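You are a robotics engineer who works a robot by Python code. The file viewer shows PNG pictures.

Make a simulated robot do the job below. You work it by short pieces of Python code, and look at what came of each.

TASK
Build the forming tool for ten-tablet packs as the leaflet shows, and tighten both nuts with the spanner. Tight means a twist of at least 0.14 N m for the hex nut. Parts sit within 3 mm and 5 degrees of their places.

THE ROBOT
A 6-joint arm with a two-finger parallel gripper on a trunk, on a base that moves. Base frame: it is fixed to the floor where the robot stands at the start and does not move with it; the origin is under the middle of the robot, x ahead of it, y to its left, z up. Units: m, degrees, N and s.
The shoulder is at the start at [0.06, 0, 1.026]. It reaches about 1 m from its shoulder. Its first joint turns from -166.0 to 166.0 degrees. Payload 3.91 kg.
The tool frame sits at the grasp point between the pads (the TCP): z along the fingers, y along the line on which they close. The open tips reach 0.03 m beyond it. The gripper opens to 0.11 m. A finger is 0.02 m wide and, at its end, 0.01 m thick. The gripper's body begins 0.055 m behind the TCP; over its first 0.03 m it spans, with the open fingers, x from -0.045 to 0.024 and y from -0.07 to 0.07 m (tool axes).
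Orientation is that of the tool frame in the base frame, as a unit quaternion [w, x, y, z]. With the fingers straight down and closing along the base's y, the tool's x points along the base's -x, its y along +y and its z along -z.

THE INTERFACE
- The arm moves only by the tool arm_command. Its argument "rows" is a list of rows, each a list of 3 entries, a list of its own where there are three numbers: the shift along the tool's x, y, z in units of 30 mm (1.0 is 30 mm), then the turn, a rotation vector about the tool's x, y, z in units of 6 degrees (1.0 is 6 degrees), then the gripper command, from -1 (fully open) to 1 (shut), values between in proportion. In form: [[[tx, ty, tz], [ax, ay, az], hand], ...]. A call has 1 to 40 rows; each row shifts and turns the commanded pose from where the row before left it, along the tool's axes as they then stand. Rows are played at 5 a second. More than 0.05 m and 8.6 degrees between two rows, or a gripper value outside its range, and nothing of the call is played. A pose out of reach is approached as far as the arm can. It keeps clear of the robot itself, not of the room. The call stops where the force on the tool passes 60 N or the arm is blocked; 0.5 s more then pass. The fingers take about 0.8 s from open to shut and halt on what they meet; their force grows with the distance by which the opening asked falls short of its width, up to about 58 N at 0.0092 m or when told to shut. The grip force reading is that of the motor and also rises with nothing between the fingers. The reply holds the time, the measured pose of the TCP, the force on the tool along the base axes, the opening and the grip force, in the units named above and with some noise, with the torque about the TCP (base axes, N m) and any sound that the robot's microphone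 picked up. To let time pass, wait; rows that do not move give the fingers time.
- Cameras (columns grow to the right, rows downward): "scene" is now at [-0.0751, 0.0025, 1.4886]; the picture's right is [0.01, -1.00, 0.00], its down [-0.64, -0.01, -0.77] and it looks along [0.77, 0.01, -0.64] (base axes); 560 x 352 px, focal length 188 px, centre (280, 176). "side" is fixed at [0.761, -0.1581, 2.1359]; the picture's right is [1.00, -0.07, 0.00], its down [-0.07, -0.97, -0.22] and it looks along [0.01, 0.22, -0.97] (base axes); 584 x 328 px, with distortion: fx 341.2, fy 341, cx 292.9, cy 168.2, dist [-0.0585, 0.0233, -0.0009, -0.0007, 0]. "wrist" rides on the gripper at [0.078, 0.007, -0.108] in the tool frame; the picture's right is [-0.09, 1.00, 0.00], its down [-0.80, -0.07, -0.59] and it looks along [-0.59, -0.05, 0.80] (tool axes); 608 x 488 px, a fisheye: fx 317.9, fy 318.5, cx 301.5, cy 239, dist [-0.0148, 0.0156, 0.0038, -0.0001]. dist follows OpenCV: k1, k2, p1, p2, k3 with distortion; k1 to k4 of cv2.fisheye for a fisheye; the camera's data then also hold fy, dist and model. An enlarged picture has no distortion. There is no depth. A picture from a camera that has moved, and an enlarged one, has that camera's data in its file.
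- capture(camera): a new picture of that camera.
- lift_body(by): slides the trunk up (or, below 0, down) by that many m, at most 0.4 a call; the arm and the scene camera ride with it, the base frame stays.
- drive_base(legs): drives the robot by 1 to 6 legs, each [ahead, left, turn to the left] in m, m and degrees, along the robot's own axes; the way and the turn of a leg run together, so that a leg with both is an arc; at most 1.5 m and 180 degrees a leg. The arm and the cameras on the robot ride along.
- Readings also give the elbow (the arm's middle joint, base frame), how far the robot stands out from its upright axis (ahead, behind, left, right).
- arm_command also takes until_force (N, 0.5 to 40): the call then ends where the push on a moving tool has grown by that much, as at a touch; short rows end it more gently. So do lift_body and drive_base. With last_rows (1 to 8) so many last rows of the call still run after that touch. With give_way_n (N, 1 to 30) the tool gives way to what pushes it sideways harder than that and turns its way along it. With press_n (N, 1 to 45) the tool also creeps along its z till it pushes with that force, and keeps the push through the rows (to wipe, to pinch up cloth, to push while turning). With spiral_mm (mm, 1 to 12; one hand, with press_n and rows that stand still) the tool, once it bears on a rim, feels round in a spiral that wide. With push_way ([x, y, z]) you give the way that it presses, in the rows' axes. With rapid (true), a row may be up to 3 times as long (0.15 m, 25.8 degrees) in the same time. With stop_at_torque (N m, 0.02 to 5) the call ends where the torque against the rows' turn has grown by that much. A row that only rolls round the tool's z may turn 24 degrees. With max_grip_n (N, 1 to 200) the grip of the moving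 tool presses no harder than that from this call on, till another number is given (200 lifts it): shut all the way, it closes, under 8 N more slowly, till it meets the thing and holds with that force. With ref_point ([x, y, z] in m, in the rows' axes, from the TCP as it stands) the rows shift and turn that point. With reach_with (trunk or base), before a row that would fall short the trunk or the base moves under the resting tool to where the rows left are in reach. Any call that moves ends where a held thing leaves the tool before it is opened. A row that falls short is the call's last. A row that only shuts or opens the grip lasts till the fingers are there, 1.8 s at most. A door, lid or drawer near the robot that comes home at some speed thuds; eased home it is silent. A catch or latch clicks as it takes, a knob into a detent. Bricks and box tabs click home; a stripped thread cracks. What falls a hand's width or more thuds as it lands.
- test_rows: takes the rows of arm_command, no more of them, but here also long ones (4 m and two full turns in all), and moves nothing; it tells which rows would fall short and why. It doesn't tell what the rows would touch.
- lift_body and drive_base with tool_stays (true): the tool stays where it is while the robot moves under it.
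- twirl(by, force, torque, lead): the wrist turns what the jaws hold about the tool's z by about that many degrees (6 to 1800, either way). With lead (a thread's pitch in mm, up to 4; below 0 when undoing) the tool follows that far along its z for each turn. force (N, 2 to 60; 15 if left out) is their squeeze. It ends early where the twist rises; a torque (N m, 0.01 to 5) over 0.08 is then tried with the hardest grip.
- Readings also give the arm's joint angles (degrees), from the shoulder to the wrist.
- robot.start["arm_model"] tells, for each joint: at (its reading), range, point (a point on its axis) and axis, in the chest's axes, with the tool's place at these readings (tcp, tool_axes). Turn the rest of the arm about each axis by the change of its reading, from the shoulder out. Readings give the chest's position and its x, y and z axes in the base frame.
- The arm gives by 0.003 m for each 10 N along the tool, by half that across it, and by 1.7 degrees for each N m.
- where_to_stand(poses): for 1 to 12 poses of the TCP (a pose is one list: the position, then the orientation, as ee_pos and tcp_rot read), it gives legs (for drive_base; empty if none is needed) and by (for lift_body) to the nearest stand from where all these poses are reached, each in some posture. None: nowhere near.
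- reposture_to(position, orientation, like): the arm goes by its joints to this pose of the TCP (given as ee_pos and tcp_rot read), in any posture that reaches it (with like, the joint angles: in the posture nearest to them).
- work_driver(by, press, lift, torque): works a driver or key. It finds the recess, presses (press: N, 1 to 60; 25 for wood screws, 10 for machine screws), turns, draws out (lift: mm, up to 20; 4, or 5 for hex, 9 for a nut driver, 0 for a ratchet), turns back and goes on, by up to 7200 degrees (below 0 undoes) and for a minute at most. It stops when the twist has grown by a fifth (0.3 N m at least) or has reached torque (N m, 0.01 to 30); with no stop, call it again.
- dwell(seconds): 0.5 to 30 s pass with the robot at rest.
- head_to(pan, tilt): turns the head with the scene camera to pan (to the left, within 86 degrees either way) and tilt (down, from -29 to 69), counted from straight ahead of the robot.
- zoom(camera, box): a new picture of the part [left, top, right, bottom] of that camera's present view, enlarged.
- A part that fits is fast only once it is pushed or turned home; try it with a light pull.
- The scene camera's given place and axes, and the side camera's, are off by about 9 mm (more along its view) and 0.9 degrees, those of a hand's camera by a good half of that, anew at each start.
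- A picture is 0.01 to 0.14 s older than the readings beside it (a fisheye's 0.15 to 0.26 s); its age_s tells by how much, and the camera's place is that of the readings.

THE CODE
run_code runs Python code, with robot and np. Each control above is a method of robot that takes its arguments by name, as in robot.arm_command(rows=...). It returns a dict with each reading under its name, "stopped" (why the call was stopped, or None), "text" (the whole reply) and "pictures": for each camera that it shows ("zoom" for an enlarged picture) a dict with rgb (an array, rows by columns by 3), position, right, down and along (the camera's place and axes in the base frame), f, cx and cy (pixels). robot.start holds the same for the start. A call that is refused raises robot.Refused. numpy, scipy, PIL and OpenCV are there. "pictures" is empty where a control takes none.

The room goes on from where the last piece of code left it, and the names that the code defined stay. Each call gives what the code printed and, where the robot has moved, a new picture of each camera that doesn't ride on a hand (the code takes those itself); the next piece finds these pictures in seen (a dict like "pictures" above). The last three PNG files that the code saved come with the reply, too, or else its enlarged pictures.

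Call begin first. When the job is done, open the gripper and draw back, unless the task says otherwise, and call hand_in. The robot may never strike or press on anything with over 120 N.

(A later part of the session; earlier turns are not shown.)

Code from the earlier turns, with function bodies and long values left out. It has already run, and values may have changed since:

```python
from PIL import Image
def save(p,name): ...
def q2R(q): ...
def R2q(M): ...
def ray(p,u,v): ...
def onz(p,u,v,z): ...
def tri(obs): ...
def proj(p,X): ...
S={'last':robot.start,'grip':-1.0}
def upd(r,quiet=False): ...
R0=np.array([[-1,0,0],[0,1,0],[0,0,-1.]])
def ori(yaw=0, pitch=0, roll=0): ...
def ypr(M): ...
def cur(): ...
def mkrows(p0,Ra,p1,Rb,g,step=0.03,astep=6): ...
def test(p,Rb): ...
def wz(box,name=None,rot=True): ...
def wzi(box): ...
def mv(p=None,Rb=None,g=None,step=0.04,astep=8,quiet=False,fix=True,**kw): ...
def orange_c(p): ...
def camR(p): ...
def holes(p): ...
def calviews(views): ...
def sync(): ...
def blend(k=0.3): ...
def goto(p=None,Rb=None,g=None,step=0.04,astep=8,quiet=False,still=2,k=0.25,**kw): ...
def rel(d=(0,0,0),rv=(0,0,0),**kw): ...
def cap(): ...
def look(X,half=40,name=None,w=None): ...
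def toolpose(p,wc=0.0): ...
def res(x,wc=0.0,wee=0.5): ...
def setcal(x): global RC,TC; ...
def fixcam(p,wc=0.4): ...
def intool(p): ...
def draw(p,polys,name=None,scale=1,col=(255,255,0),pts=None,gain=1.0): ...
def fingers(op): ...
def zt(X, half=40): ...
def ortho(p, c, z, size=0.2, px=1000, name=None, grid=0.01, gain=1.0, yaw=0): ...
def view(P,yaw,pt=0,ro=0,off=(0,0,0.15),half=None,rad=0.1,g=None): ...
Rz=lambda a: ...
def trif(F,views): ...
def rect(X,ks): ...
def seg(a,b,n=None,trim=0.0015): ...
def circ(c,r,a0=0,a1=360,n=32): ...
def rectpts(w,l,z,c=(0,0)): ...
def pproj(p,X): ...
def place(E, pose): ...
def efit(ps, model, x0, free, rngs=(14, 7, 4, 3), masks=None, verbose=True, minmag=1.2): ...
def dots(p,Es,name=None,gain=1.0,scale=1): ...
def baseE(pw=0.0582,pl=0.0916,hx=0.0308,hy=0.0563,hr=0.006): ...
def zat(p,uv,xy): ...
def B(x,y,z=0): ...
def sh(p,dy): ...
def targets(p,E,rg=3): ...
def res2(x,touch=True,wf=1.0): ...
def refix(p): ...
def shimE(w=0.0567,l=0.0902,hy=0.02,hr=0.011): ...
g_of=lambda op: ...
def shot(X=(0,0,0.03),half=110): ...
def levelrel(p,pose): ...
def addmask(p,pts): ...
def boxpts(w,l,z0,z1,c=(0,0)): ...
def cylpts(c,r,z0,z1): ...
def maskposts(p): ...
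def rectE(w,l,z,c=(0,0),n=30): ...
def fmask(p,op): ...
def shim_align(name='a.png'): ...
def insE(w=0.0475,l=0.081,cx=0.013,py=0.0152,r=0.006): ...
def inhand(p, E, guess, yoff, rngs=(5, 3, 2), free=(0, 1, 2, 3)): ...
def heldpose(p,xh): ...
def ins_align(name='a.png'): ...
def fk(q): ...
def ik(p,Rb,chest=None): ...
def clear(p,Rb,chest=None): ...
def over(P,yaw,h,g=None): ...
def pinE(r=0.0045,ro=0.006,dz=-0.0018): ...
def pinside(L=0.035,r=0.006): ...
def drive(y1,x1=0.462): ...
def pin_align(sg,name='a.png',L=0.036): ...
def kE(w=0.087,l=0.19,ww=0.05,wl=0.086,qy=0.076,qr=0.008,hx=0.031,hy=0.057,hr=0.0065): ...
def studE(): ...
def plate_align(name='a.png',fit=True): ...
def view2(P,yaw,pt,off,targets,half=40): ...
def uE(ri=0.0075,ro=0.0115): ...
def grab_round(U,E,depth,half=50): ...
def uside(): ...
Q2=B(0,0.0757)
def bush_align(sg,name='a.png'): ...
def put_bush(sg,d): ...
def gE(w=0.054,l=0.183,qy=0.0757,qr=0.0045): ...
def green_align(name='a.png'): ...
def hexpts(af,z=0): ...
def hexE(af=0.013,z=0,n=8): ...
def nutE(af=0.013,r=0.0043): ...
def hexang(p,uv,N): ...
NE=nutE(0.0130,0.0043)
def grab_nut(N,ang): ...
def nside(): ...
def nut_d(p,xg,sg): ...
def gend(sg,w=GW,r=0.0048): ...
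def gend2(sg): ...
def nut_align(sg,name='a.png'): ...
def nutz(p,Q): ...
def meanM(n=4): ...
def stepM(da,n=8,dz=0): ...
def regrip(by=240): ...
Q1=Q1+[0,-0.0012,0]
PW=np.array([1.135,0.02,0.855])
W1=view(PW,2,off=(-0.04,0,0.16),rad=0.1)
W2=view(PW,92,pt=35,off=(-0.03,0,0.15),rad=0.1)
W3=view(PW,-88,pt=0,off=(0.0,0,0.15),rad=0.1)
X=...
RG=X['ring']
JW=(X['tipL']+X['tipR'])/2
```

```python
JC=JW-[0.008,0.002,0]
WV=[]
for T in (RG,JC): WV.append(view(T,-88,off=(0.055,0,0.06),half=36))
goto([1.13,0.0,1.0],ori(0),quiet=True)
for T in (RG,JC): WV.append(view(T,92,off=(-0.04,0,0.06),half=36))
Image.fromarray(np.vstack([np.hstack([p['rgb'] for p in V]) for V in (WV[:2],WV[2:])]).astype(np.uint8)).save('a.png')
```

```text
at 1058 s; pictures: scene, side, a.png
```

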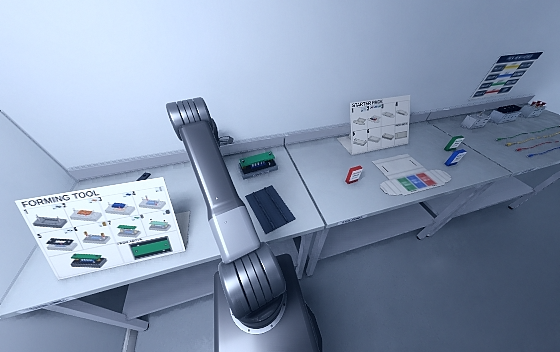

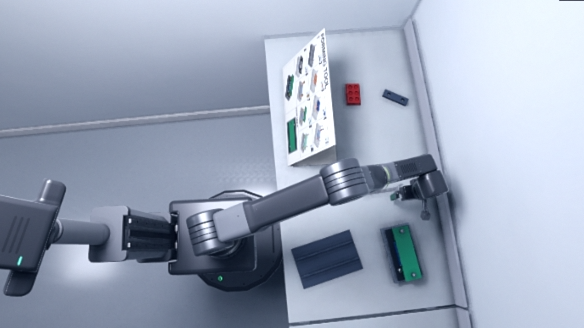

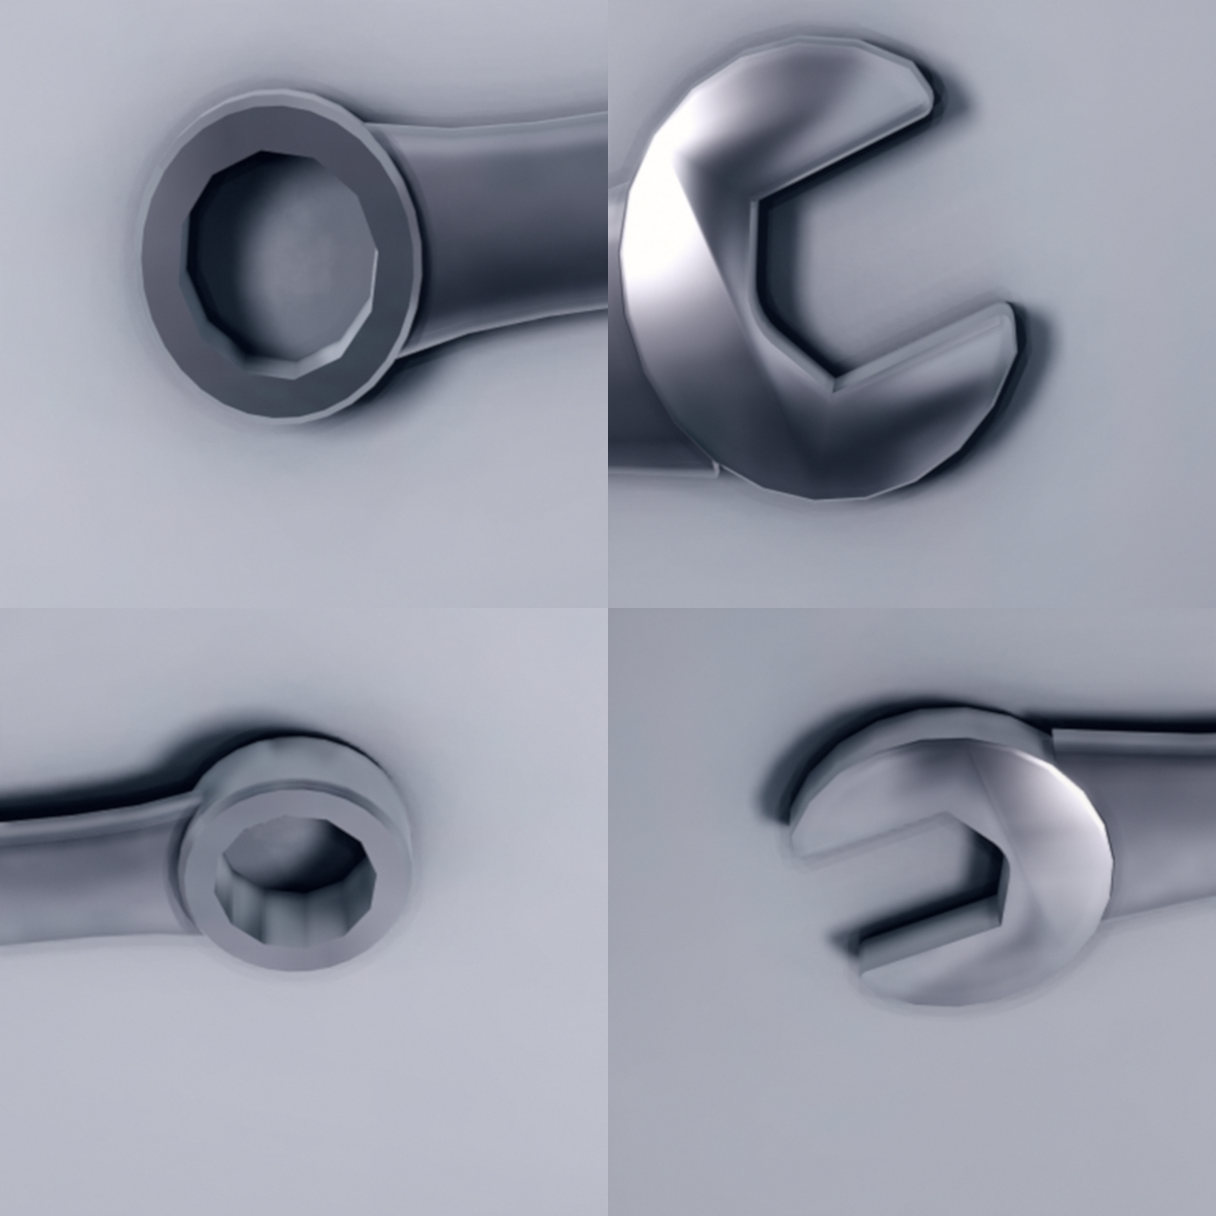

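```python
a=[(263,151),(313,156),(358,193),(378,250),(373,309),(343,357),(293,379),(243,371),(199,332),(179,273),(184,214),(213,172)]
b=[(309,339),(265,336),(230,316),(214,285),(218,251),(243,221),(283,206),(327,210),(362,231),(377,265),(373,300),(349,326)]
V=np.array([tri([(WV[0],*u),(WV[2],*v)])[0] for u,v in zip(a,b)]); c=V.mean(0); print(c); print((V-c)*1000)
print('r',np.linalg.norm((V-c)[:,:2],axis=1)*1000,'ang',np.degrees(np.arctan2(*(V-c)[:,[1,0]].T))%30)
n=np.linalg.svd(V-c)[2][2]; print(n); RG=c
X=trif({'cu':[(145,201),(390,316)],'cl':[(225,391),(338,205)],'tu':[(320,112),(256,367)],'tl':[(397,303),(195,250)],'back':[(12,250),(504,265)]},(WV[1],WV[3]))
for k1,k2 in (('cu','tu'),('cl','tl'),('cl','cu')):
    d=X[k2]-X[k1]; print(np.degrees(np.arctan2(d[1],d[0])),np.linalg.norm(d))
d=(X['cu']+X['cl'])/2-RG; print(np.degrees(np.arctan2(d[1],d[0])),np.linalg.norm(d))
JAW=X
ortho(W3,[1.138,0.024],0.857,0.2,1200,'a.png',gain=1.3,yaw=90)[0,0]
im=Image.open('a.png').crop((0,450,1200,750)); im.save('a.png')
```

```text
[1.0563 0.0195 0.8597]
[[-0.7215  7.2262  0.164 ]
 [ 3.1137  6.7177  0.1298]
 [ 6.2382  4.2685  0.1112]
 [ 7.5045  0.6059  0.242 ]
 [ 6.9197 -3.2008  0.3539]
 [ 4.4777 -6.3036  0.3248]
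 [ 0.6919 -7.6377  0.2258]
 [-3.1584 -6.9168  0.077 ]
 [-6.2672 -4.1814 -0.3978]
 [-7.468  -0.2339 -0.6375]
 [-6.8467  3.5527 -0.5019]
 [-4.4838  6.1034 -0.0914]]
r [7.2621 7.4042 7.5588 7.5289 7.6242 7.7321 7.669  7.6038 7.5341 7.4717
 7.7136 7.5734] ang [5.702  5.1321 4.382  4.6158 5.1764 5.3876 5.176  5.4572 3.7109 1.7939
 2.5759 6.3028]
[-0.0509  0.0081  0.9987]
cu [1.1996 0.0373 0.8572] [0.0005, 0.0005]
cl [1.2041 0.0248 0.8576] [0.0006, 0.0006]
tu [1.2123 0.042  0.8578] [0.0006, 0.0006]
tl [1.2171 0.0298 0.8563] [0.0007, 0.0007]
back [1.1891 0.0344 0.854 ] [0.0005, 0.0005]
20.530396504007694 0.013541537283377139
20.85717437543335 0.01402535824088183
109.63708019904385 0.013284490868908106
4.52943747561196 0.14607235177415914
at 1058 s; pictures: a.png
```

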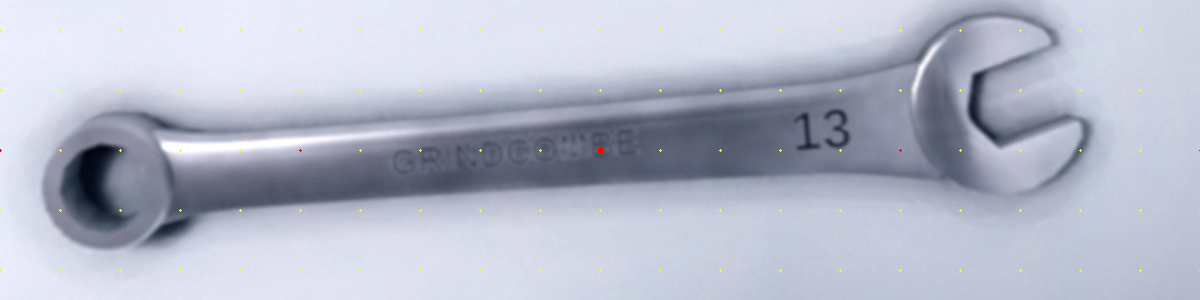

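```python
SG=np.array([1.1456,0.0272,0.8575]); SY=184.9
goto(SG+[0,0,0.11],ori(120),g=g_of(0.035),quiet=True)
test(SG+[0,0,0.025],ori(SY)); print(clear(SG+[0,0,0.025],ori(SY)))
goto(SG+[0,0,0.11],ori(SY)); print(S['last']['joint angles'])
goto(SG+[0,0,0.04],step=0.015)
p=shot((0.03,0,0.04),110); save(p,'b.png')
t=p['tool'][0]; print(t)
ortho(p,t[:2]+0.03*np.array([np.cos(np.radians(4.9)),np.sin(np.radians(4.9))]),0.8572,0.12,1200,'a.png',gain=1.3,yaw=ypr(p['tool'][1])[0]-90)
im=Image.open('a.png').crop((0,350,1200,850)); im.save('a.png')
```

```text
every row is in reach
(array([ -18.,   66.,   -0.,   62.,   -0.,   53., -167.]), np.float64(0.0), 'upper', np.float64(0.256), 'fore', np.float64(0.154), 'hand', np.float64(0.258))
t 1062.8 pos [1.1465, 0.0266, 0.9678] ypr [-175.     0.2    0.2] F [0.4, 0.9, -0.4] M [-0.01, 0.0, 0.01] open 0.0365 gf 0.0 stop None
    ['mean force: [-0.17, -0.12, 0.19]', "joints allow a turn about the tool's z of: [340.0, 0.0]"]
[-18.3, 58.0, 0.0, 61.0, -0.1, 61.2, -167.0]
t 1064.3 pos [1.1456, 0.0275, 0.8986] ypr [-175.     0.1    0.1] F [-0.5, 0.0, -0.6] M [0.02, 0.03, 0.01] open 0.0346 gf 0.2 stop None
    ['mean force: [0.6, 0.12, -0.66]', "joints allow a turn about the tool's z of: [340.0, 0.0]"]
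[1.146  0.0274 0.8982]
at 1064 s; pictures: scene, side, b.png, a.png
```

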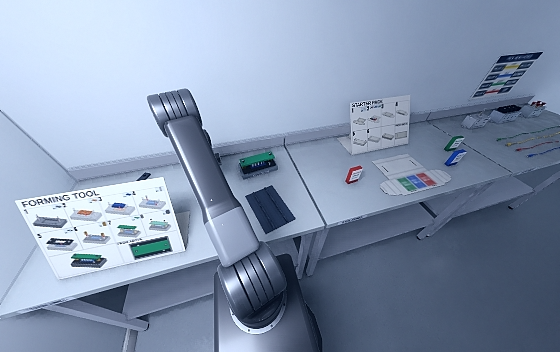

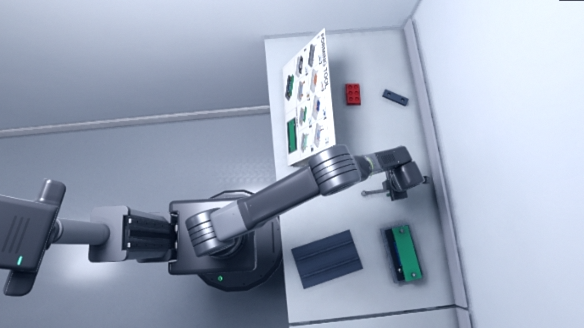

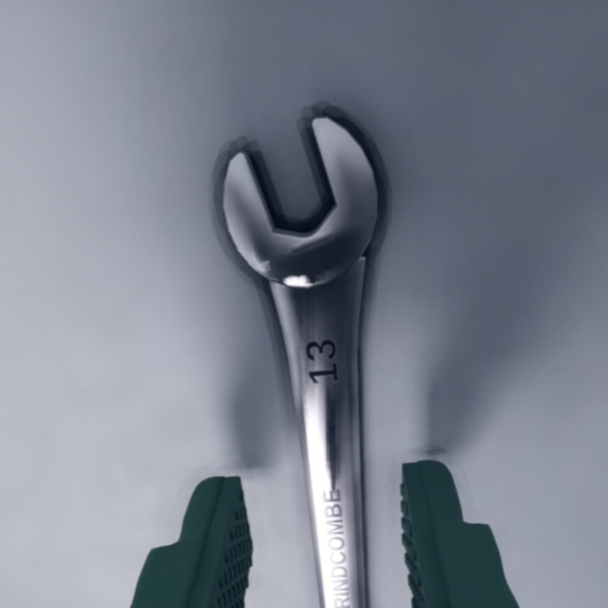

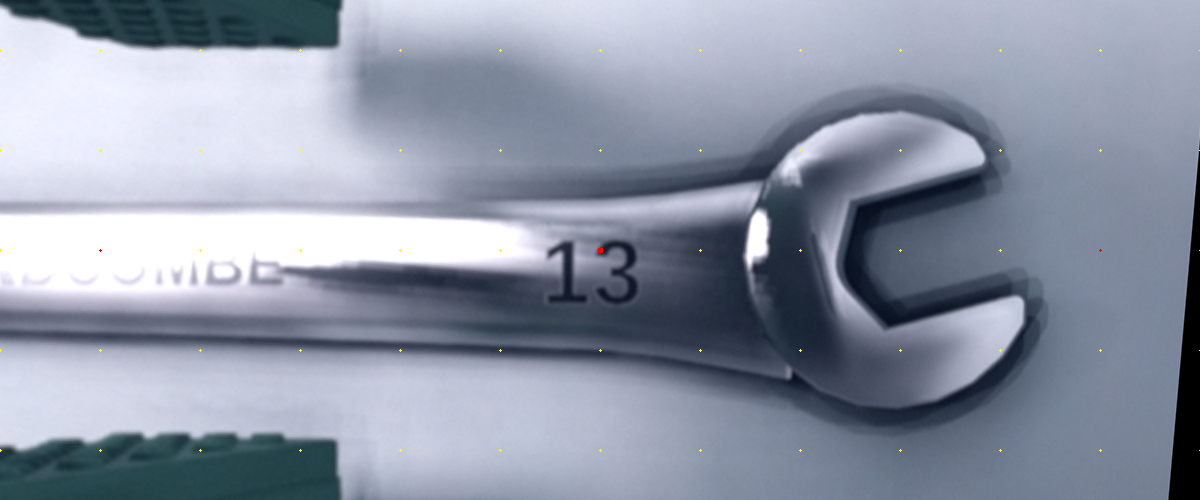

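```python
rel((0.0002,-0.0023,0),(0,0,-0.6),quiet=True)
r=rel((0,0,-0.022),step=0.0015,still=0,until_force=2.5)
rel((0,0,0.0008),quiet=True)
def sportho(name='a.png',z=None):
    p=shot((0.035,0,0.025),120); t,Rt=p['tool']
    q=dict(p); q['position']=R0@TC; q['right'],q['down'],q['along']=(R0@RC).T
    im=ortho(q,(-0.03,0),-(z or 0.0238),0.12,1200,None,gain=1.3,yaw=90+180)
    im=im[::-1,::-1][350:850] if False else im[350:850]
    Image.fromarray(im).save(name); return p
goto(g=g_of(0.021),still=3,quiet=True)
goto(g=1,still=8,max_grip_n=55)
SPOSE=cur(); print(SPOSE[0])
rel((0,0,0.01),step=0.003)
p=sportho()
```

```text
t 1068.3 pos [1.1464, 0.0239, 0.88] ypr [-175.5    0.2    0.2] F [0.1, 0.2, -0.2] M [0.01, -0.01, -0.01] open 0.0346 gf 0.0 stop stopped in row 14: the force on the tool changed by as much as was asked; the commanded pose now lies on the row's line, as far along as the tool got
    ["joints allow a turn about the tool's z of: [340.0, 0.0]", "stopped in row 14: the force on the tool changed by as much as was asked; the commanded pose now lies on the row's line, as far along as the tool got"]
t 1073.7 pos [1.1463, 0.0248, 0.8804] ypr [-176.    -0.2    0. ] F [0.7, -0.4, 1.3] M [0.03, -0.03, -0.04] open 0.0128 gf 58.3 stop None
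    ['mean force: [-0.07, -0.07, 0.11]', "joints allow a turn about the tool's z of: [340.0, 0.0]"]
[1.1463 0.0248 0.8804]
t 1075.0 pos [1.1462, 0.0248, 0.8907] ypr [-176.    -0.2    0. ] F [-0.7, -0.1, 0.4] M [0.0, 0.01, -0.02] open 0.0128 gf 57.9 stop None
    ['mean force: [-0.17, 0.29, -0.78]', "joints allow a turn about the tool's z of: [340.0, 0.0]"]
at 1075 s; pictures: scene, side, a.png
```

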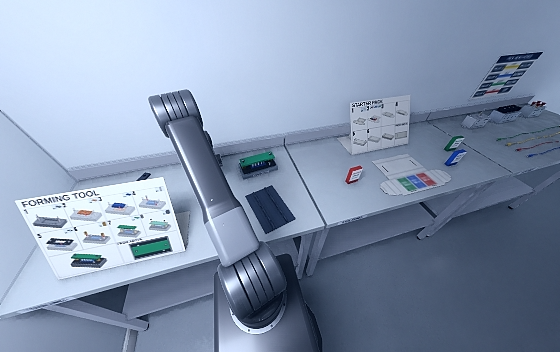

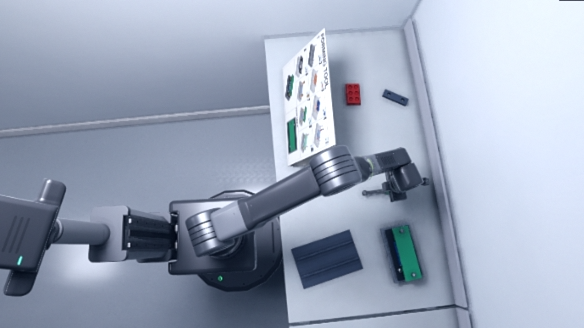

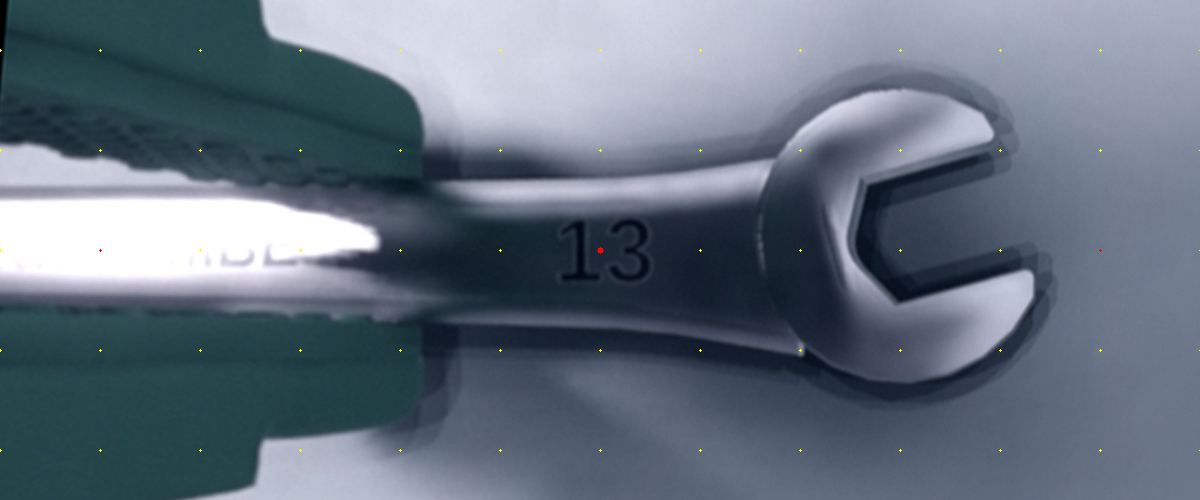

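```python
def tq(p):
    q=dict(p); q['position']=R0@TC; q['right'],q['down'],q['along']=(R0@RC).T; return q
rel((0,0,0.05),step=0.02,quiet=True)
p=shot((0.062,0,0.024),40)
im=ortho(tq(p),(-0.062,0),-0.0238,0.04,1000,'a.png',gain=1.5,yaw=270,grid=0.005)
```

```text
at 1076 s; pictures: scene, side, a.png
```

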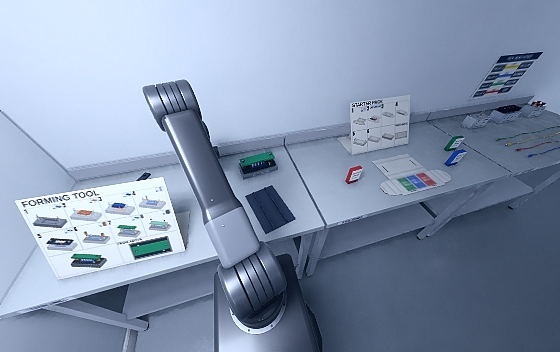

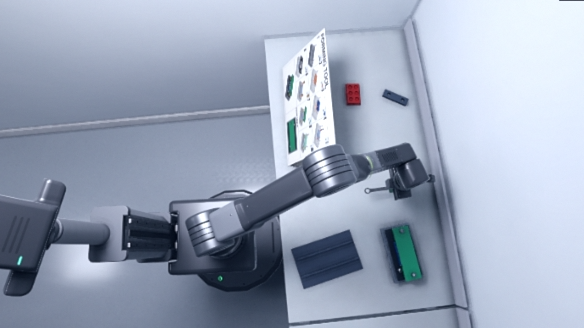

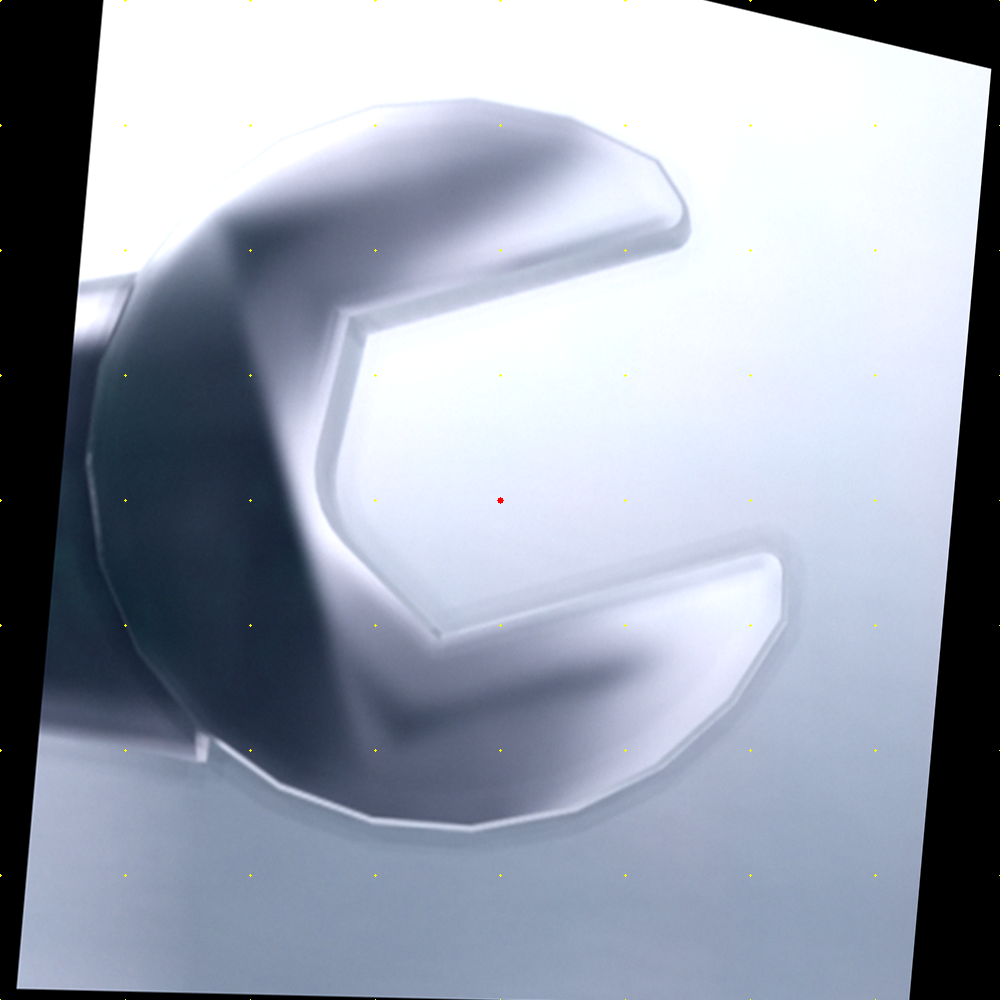

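```python
JP=np.array([0.06307,-0.00236,0.0268]); JD=np.array([np.cos(np.radians(15)),-np.sin(np.radians(15)),0])
def sp_pose(Q,psi,back=0.0,z=0.9635):
    Rb=ori(psi); p=np.array(Q)-Rb@(JP+back*JD); p[2]=z; return p,Rb
def jawE():
    m=np.array([0.05776,-0.00094,0.0238]); n=np.array([-JD[1],JD[0],0])*0.00668
    return np.vstack([seg(m+n,m+n+0.0135*JD,n=10,trim=0),seg(m-n,m-n+0.0135*JD,n=10,trim=0)])
def nutfit(Q,phi,name='a.png',back=0.0):
    p=shot(JP+back*JD-[0,0,0.004],48); p['mask'][:]=0; t,Rt=p['tool']
    x=efit(p,lambda x:place(NE,x),[Q[0],Q[1],0.9428,phi],[0,1],rngs=(20,10,5),verbose=False)
    x=efit(p,lambda x:place(NE,x),x,[0,1,3],rngs=(6,3))
    J=jawE(); J[:,:3]=J[:,:3]@Rt.T+t
    dots(p,[place(NE,x),J],name,gain=1.4,scale=1.3)
    d=Rt.T@(x[:3]-t)-JP; al=d@JD; la=d@np.array([-JD[1],JD[0],0]); da=(x[3]+15-ypr(Rt)[0]+30)%60-30
    print('along %.2f lateral %.2f mm, angle %.2f'%(al*1000,la*1000,da),'z',t[2]); return x,al,la,da
goto([1.13,-0.02,1.02],ori(160),quiet=True)
p_,R_=sp_pose(Q2,142.7,0.018,1.0); print(clear(p_,R_)); goto(p_,R_,quiet=True)
goto(*sp_pose(Q2,142.7,0.018,0.978),step=0.01)
F0,M0=meanM(10); print(F0,M0)
x,al,la,da=nutfit(Q2,7.7,back=0.015)
```

```text
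(array([  -8.,   48.,    0.,   76.,   -0.,   56., -134.]), np.float64(0.0), 'upper', np.float64(0.366), 'fore', np.float64(0.27), 'hand', np.float64(0.289))
t 1079.7 pos [1.0892, -0.0904, 0.9788] ypr [142.8   0.1  -0.2] F [0.8, -0.7, -0.8] M [-0.01, 0.02, -0.01] open 0.0128 gf 57.7 stop None
    ['mean force: [0.05, 0.36, -0.58]', "joints allow a turn about the tool's z of: [300.0, -30.0]"]
[ 0.008 -0.014 -0.798] [ 0.01  -0.006 -0.007]
fit [ 1.1576 -0.1344  0.9428  7.562 ] n 80 med px 0.24 inl 0.88
along 18.67 lateral 0.66 mm, angle -0.22 z 0.9784493365173905
at 1085 s; pictures: scene, side, a.png
```

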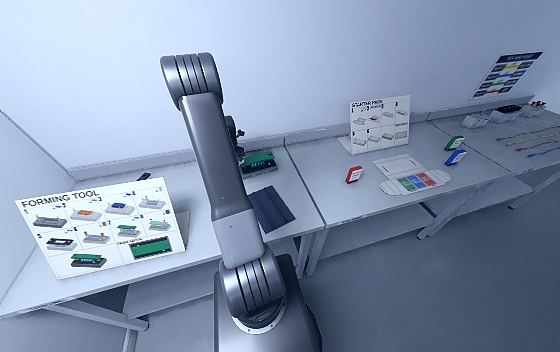

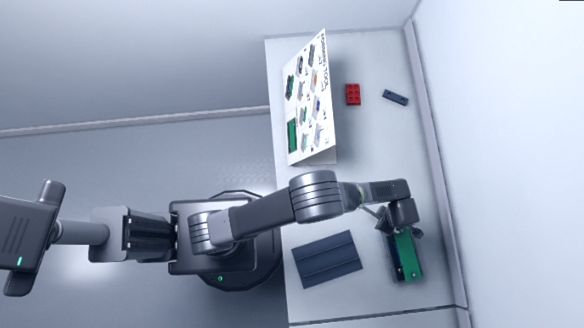

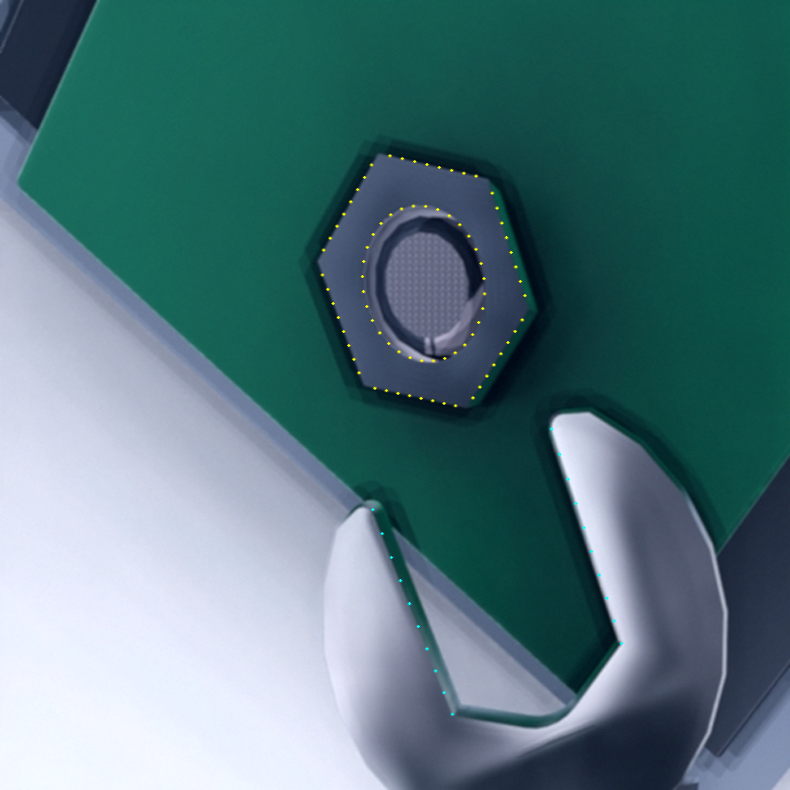

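```python
def jmove(al,la,dz=0,**kw):
    Rt=S['cR']; v=Rt@(al*JD+la*np.array([-JD[1],JD[0],0])); v[2]=dz
    return rel(v,**kw)
def engage(Q,phi,al,la):
    r=jmove(0,la,0.9635-S['cp'][2],step=0.004,until_force=3,quiet=True)
    if r['stopped']: return None
    x,al,la,da=nutfit(Q,phi,back=0.012)
    jmove(al-0.0145,la*0.7,quiet=True,step=0.003)
    for i in range(4):
        x,al,la,da=nutfit(Q,phi,back=0.010)
        if abs(la)<0.0004: break
        jmove(0,la*0.6,quiet=True)
    r=jmove(al,0,step=0.0015,until_force=4)
    return nutfit(Q,phi,back=0.0)
Q2=np.array([1.1575,-0.1344,0.88])
out=engage(Q2,7.6,al,la)
```

```text
fit [ 1.1568 -0.1346  0.9428  7.493 ] n 80 med px 0.4 inl 0.94
along 18.70 lateral -0.31 mm, angle -0.22 z 0.9626209214174055
fit [ 1.157  -0.1336  0.9428  7.6772] n 80 med px 0.4 inl 0.94
along 14.30 lateral -0.99 mm, angle -0.19 z 0.9631042219128971
fit [ 1.1575 -0.1335  0.9428  7.6029] n 80 med px 0.19 inl 0.94
along 14.33 lateral -0.45 mm, angle -0.18 z 0.9629098827728146
fit [ 1.1565 -0.1335  0.9428  7.5692] n 80 med px 0.22 inl 0.89
along 13.59 lateral 0.32 mm, angle -0.21 z 0.9629054410493307
t 1091.4 pos [1.1049, -0.0971, 0.9634] ypr [142.4   0.   -0.1] F [-0.6, -2.1, -0.5] M [-0.05, 0.01, -0.15] open 0.0128 gf 58.0 stop None
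    ['mean force: [-1.3, -1.79, -0.84]', "joints allow a turn about the tool's z of: [300.0, -30.0]"]
fit [ 1.1571 -0.1339  0.9428  7.4436] n 80 med px 0.23 inl 0.9
along 0.91 lateral 0.01 mm, angle -0.03 z 0.9633678014064628
at 1091 s; pictures: scene, side, a.png
```

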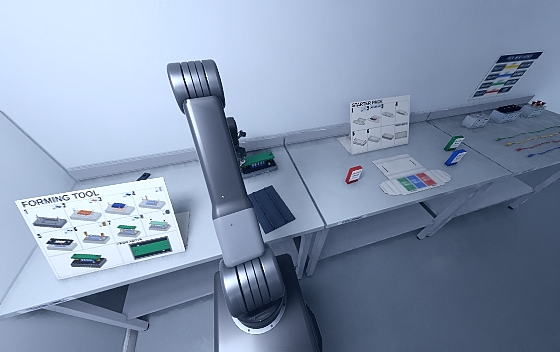

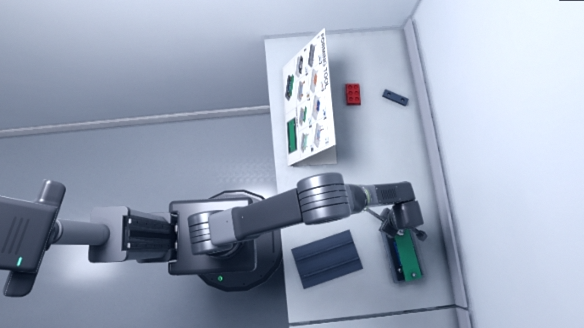

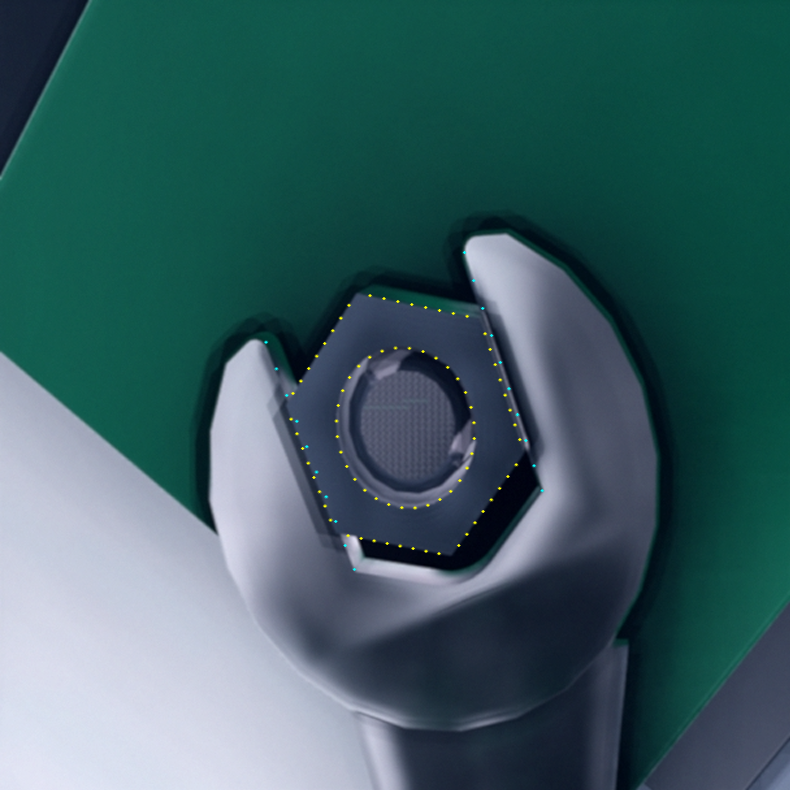

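```python
def twist(n=8,piv=None):
    F_,M_=meanM(n); F_=F_-F0; Rt=cur()[1]; r_=-(Rt@(JP if piv is None else piv))
    return M_[2]+np.cross(r_,F_)[2],F_
def swing(da,piv=None,sub=2.5):
    piv=JP if piv is None else piv
    p0,Ra=S['cp'],S['cR']; c=p0+Ra@piv; n=int(np.ceil(abs(da)/sub)); rows=[]
    for i in range(1,n+1):
        Rb=Rz(da/n)@Ra; p1=c-Rb@piv; p1[2]=p0[2]
        rows+=mkrows(p0,Ra,p1,Rb,S['grip'],0.04,8); p0,Ra=p1,Rb
    r=robot.arm_command(rows=rows+[[[0,0,0],[0,0,0],1.0]],until_force=12); upd(r,True)
    if r['stopped']: print(r['stopped']); sync()
    else: S['cp'],S['cR']=p0,Ra
    return r
TL={1:[],-1:[]}
def tighten(sg,psi_end,lim,da=15,n=6):
    Q=Q2 if sg>0 else Q1
    while True:
        psi=ypr(cur()[1])[0]
        if psi_end<0 and psi>100: psi-=360
        if psi-psi_end<2: break
        r=swing(-min(da,psi-psi_end))
        T,F_=twist(n); psi=ypr(cur()[1])[0]; TL[sg].append((psi,T))
        print('psi %.1f twist %.3f'%(psi,T),np.round(F_,1),r['opening'],[l for l in r['text'].split('\n') if 'sound' in l.lower() or 'hear' in l.lower()])
        if T>lim or r['stopped'] or np.linalg.norm(F_)>9: break
        if np.linalg.norm(F_[:2])>1.5: rel((F_[0]*0.00012,F_[1]*0.00012,0),quiet=True,still=1)
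jmove(0.0007,-0.0002,quiet=True)
print(twist())
tighten(1,97.4,0.17)
x,al,la,da=nutfit(Q2,ypr(cur()[1])[0]-15)
```

```text
(np.float64(-0.015196176404009165), array([-0.9018, -2.321 ,  0.0267]))
psi 127.4 twist 0.068 [-1.8 -3.1 -1.8] 0.0128 []
psi 112.4 twist 0.075 [-2.6 -0.5  0.4] 0.0128 []
psi 97.7 twist 0.096 [-2.1 -3.5 -0.5] 0.0128 []
fit [ 1.1566 -0.1345  0.9428 86.5398] n 80 med px 0.28 inl 0.88
along 0.51 lateral -0.25 mm, angle 3.92 z 0.9631396789363112
at 1112 s; pictures: scene, side, a.png
```

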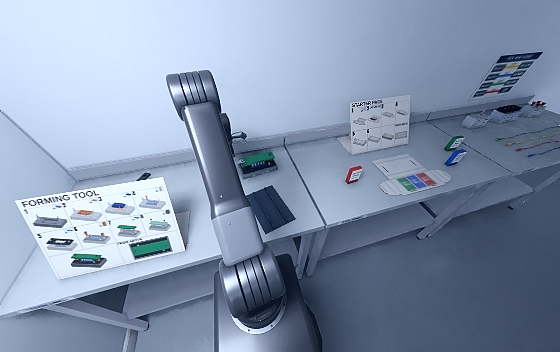

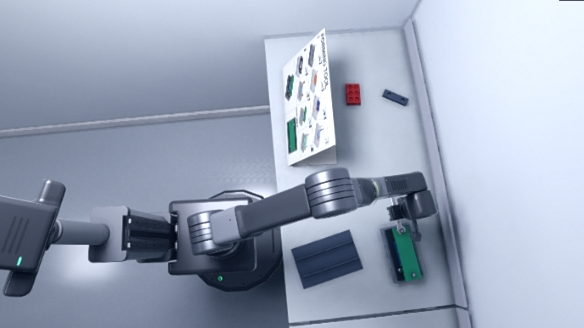

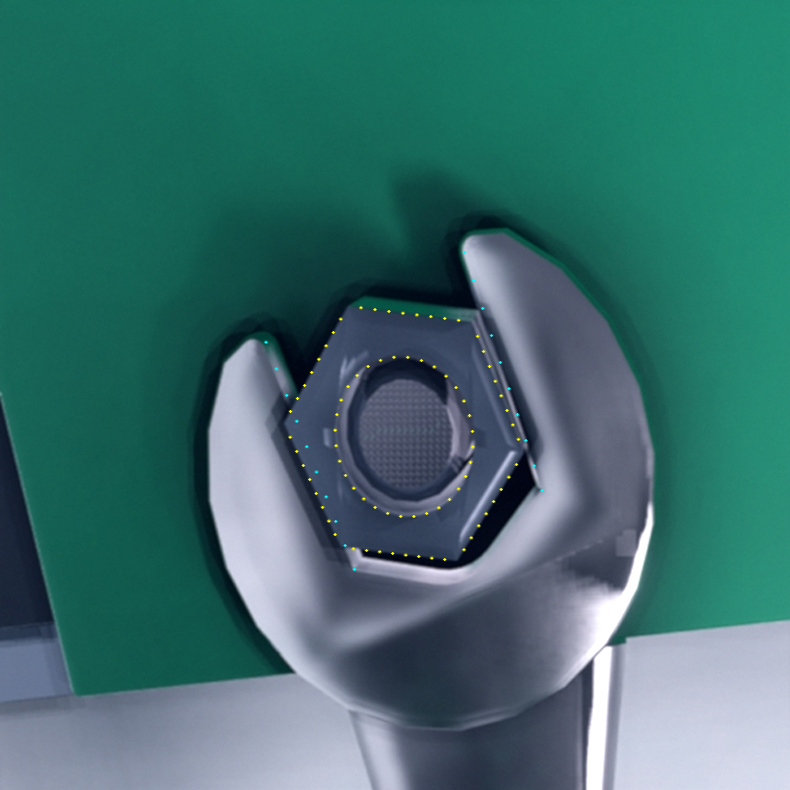

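```python
tighten(1,49,0.185,da=12.5,n=8)
x,al,la,da=nutfit(Q2,ypr(cur()[1])[0]-11)
```

```text
psi 85.2 twist 0.190 [-5.2  0.3  0.1] 0.0128 []
fit [ 1.1564 -0.1343  0.9428 73.9139] n 80 med px 0.38 inl 0.79
along 0.50 lateral -0.20 mm, angle 3.79 z 0.962798813018325
at 1117 s; pictures: scene, side, a.png
```

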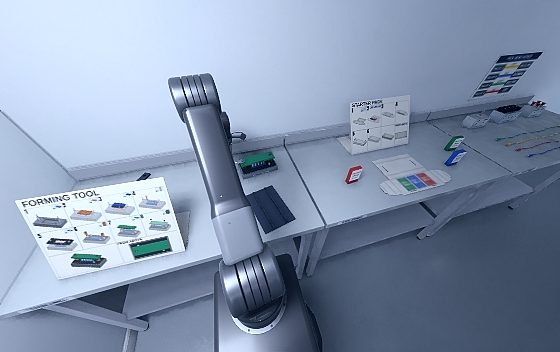

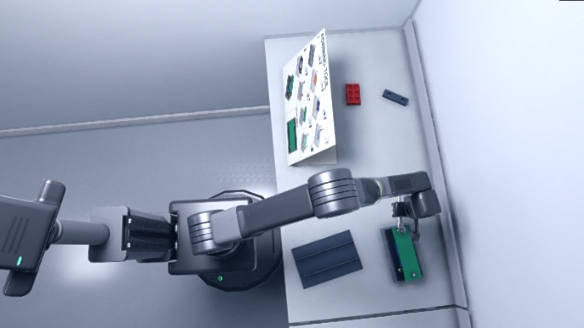

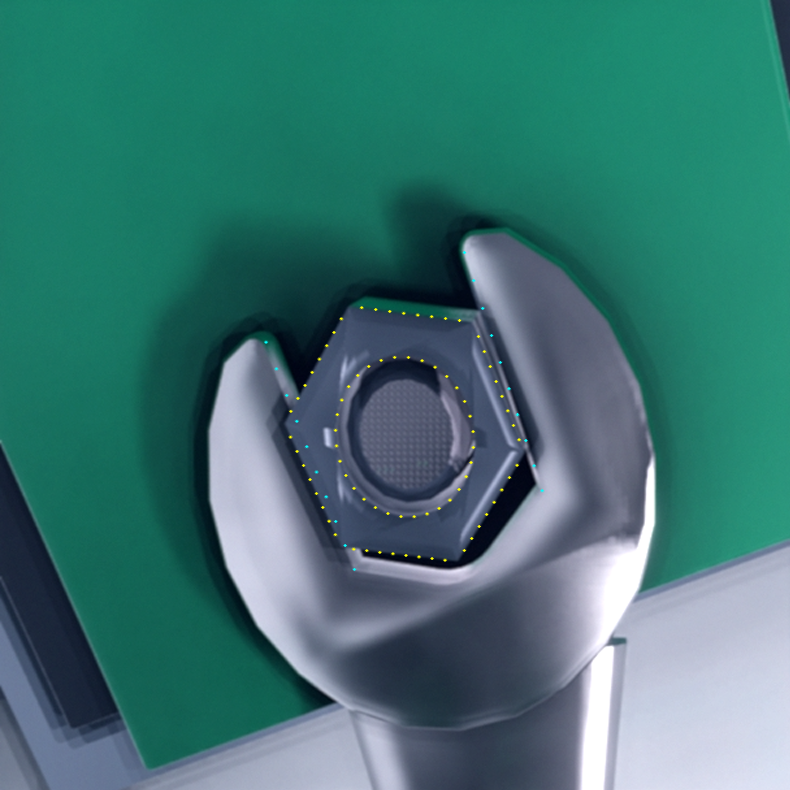

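```python
def tw2(n=8):
    F_,M_=meanM(n); F_=F_-F0; Rt=cur()[1]; r_=-(Rt@JP); T=M_[2]+np.cross(r_,F_)[2]
    print('psi %.1f twist %.3f'%(ypr(Rt)[0],T),'F',np.round(F_,2),'M',np.round(M_,3),cur()[0]); return T,F_
T,F_=tw2(12)
for i in range(5):
    if np.linalg.norm(F_[:2])>1.5: rel((F_[0]*0.00012,F_[1]*0.00012,0),quiet=True,still=1)
    swing(-2); T,F_=tw2(8)
    if T>0.24: break
```

```text
psi 85.1 twist 0.028 F [-4.04  0.23 -0.04] M [ 0.012  0.138 -0.227] [ 1.1595 -0.071   0.9637]
psi 83.2 twist 0.160 F [-5.03 -0.62  0.55] M [-0.011  0.058 -0.154] [ 1.1616 -0.0699  0.9631]
psi 81.4 twist 0.134 F [ 0.06  2.34 -1.75] M [0.155 0.08  0.121] [ 1.1621 -0.0718  0.9633]
psi 79.1 twist 0.075 F [-0.36 -1.04  0.02] M [-0.038 -0.024  0.063] [ 1.1669 -0.0705  0.9626]
psi 77.2 twist 0.063 F [1.13 1.87 0.55] M [ 0.031 -0.053  0.111] [ 1.1675 -0.0711  0.9621]
psi 75.1 twist 0.110 F [-0.56 -1.54  0.04] M [-0.054 -0.039  0.098] [ 1.1708 -0.0728  0.9623]
at 1150 s; pictures: scene, side
```

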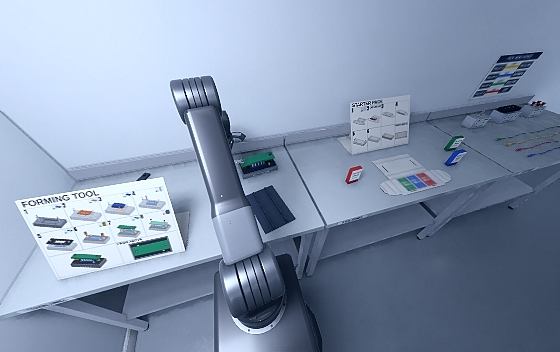

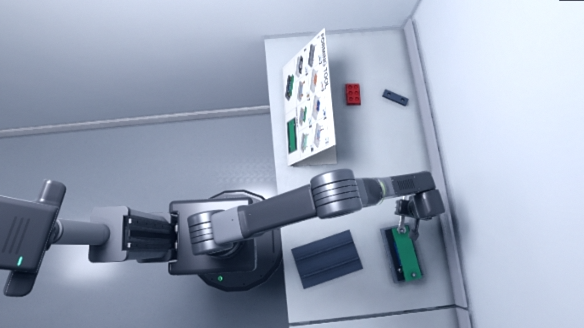

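```python
def tw3(n=16,show=False):
    Ts=[];Fs=[];Ms=[]
    for i in range(n):
        r=robot.dwell(seconds=0.5); Rt=q2R(r['tcp_rot']); F_=np.array(r['force'])-F0
        Ts.append(r['moment'][2]+np.cross(-(Rt@JP),F_)[2]); Fs.append(np.array(r['mean force'])-F0); Ms.append(r['moment'][2])
    upd(r,True); Ts=np.array(Ts)
    if show:
        for a,b,c in zip(Ts,Fs,Ms): print('   ',round(a,3),np.round(b,1),c)
    Tm=np.mean(Ms)+np.cross(-(Rt@JP),np.mean(Fs,0))[2]
    print('psi %.1f twist %.3f +- %.3f (mean-force %.3f)'%(ypr(Rt)[0],Ts.mean(),Ts.std()/np.sqrt(n),Tm),'F',np.round(np.mean(Fs,0),1)); return Ts.mean(),np.mean(Fs,0)
swing(-8); tw3(14,True)
swing(-8); tw3(14,True)
```

```text
0.182 [-2.   1.8  0. ] 0.1
    0.191 [-1.3  1.9  0.3] 0.07
    0.155 [-1.3  2.   0.4] 0.06
    0.111 [-0.8  2.1  0.2] 0.06
    0.174 [-0.1  1.6 -0.2] 0.07
    0.28 [-0.   1.8  0.1] 0.21
    0.172 [-0.2  1.5  0.2] 0.14
    0.077 [0.  1.8 0.9] 0.05
    0.151 [0.  1.2 0.3] 0.11
    0.033 [-0.5  1.2  0.4] 0.04
    0.131 [-0.3  1.6  0. ] 0.18
    0.057 [-0.4  1.3  0.5] 0.08
    0.226 [-0.1  1.4  0.3] 0.17
    0.199 [-0.5  1.5  0.2] 0.14
psi 67.3 twist 0.153 +- 0.017 (mean-force 0.174) F [-0.5  1.6  0.2]
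    0.355 [-0.7  2.5 -1.5] 0.19
    0.33 [-0.9  2.8 -1.4] 0.17
    0.218 [-0.7  2.8 -1.9] 0.11
    0.179 [-0.9  2.9 -1.3] 0.08
    0.108 [-0.4  3.2 -1.3] 0.1
    0.163 [-0.3  3.2 -1.7] 0.05
    0.159 [-0.2  2.5 -1.4] 0.04
    0.174 [-0.2  2.6 -1.4] 0.07
    0.199 [-0.1  2.9 -1.9] 0.08
    0.161 [ 0.1  2.8 -1.1] 0.09
    0.118 [ 0.1  2.3 -1.4] 0.01
    0.115 [ 0.1  2.5 -1.5] 0.02
    0.068 [-0.1  2.3 -1.7] 0.11
    0.104 [ 0.2  2.5 -1.2] 0.02
psi 59.2 twist 0.175 +- 0.021 (mean-force 0.178) F [-0.3  2.7 -1.5]
at 1167 s; pictures: scene, side
```

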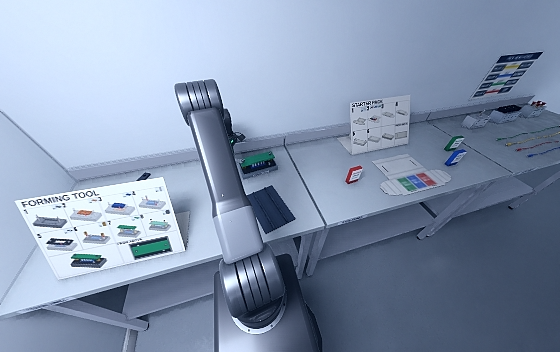

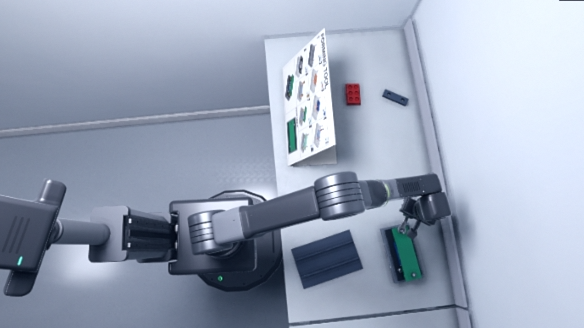

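```python
def inst(r):
    Rt=q2R(r['tcp_rot']); F_=np.array(r['force'])-F0; return r['moment'][2]+np.cross(-(Rt@JP),F_)[2],F_
def swing1(da,still=0):
    p0,Ra=S['cp'],S['cR']; c=p0+Ra@JP; Rb=Rz(da)@Ra; p1=c-Rb@JP; p1[2]=p0[2]
    r=robot.arm_command(rows=mkrows(p0,Ra,p1,Rb,1.0,0.04,8)+[[[0,0,0],[0,0,0],1.0]]*still); upd(r,True); S['cp'],S['cR']=p1,Rb; return r
x,al,la,da=nutfit(Q2,ypr(cur()[1])[0]-11)
for i in range(8):
    r=swing1(-1); T,F_=inst(r); print(r['time_s'],'psi %.1f T %.3f'%(ypr(cur()[1])[0],T),np.round(F_,1),r['moment'])
x,al,la,da=nutfit(Q2,ypr(cur()[1])[0]-11)
for i in range(8):
    r=robot.dwell(seconds=0.5); upd(r,True); T,F_=inst(r); print(r['time_s'],'T %.3f'%T,np.round(np.array(r['mean force'])-F0,1),r['moment'])
x,al,la,da=nutfit(Q2,ypr(cur()[1])[0]-11)
```

```text
fit [ 1.1566 -0.1345  0.9428 48.3378] n 80 med px 0.42 inl 0.7
along 0.67 lateral -0.62 mm, angle 4.15 z 0.963406485301007
1167.0 psi 58.8 T 0.342 [-0.6  1.9  0.1] [0.05, 0.03, 0.25]
1167.4 psi 57.5 T 0.396 [-2.   2.7 -1.4] [-0.05, -0.1, 0.2]
1168.0 psi 56.6 T 0.434 [-0.9  3.5 -0.9] [0.12, 0.0, 0.27]
1168.5 psi 55.7 T 0.304 [ 0.2  3.1 -0.1] [0.29, 0.11, 0.21]
1168.9 psi 54.8 T 0.481 [-0.3  3.9  0.1] [0.02, -0.04, 0.33]
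1169.3 psi 53.7 T 0.350 [0.8 2.3 0.7] [0.14, -0.06, 0.31]
1169.7 psi 52.8 T 0.444 [ 0.3  2.7 -1.5] [0.23, -0.06, 0.36]
1170.1 psi 51.8 T 0.487 [0.3 3.8 0.3] [0.06, -0.07, 0.36]
fit [ 1.1575 -0.1345  0.9428 41.007 ] n 80 med px 0.48 inl 0.66
along 0.65 lateral -0.77 mm, angle 4.22 z 0.9634567824791275
1170.6 T 0.334 [ 1.1  2.5 -0.1] [0.17, -0.04, 0.26]
1171.1 T 0.214 [1.1 2.8 0.1] [-0.04, -0.11, 0.16]
1171.6 T 0.027 [ 0.8  1.9 -0.3] [0.0, -0.13, 0.05]
1172.1 T 0.299 [ 0.6  2.  -0.3] [0.07, -0.09, 0.24]
1172.6 T 0.069 [0.8 1.6 0.2] [0.0, -0.11, 0.1]
1173.1 T 0.209 [ 0.8  1.  -0. ] [0.05, 0.01, 0.2]
1173.6 T 0.121 [1.5 1.1 0.2] [0.02, 0.0, 0.12]
1174.1 T 0.092 [0.9 1.5 0.3] [0.0, -0.04, 0.13]
fit [ 1.1577 -0.1344  0.9428 40.7644] n 80 med px 0.93 inl 0.66
along 0.38 lateral -0.96 mm, angle 4.20 z 0.9634230529456902
at 1174 s; pictures: scene, side, a.png
```

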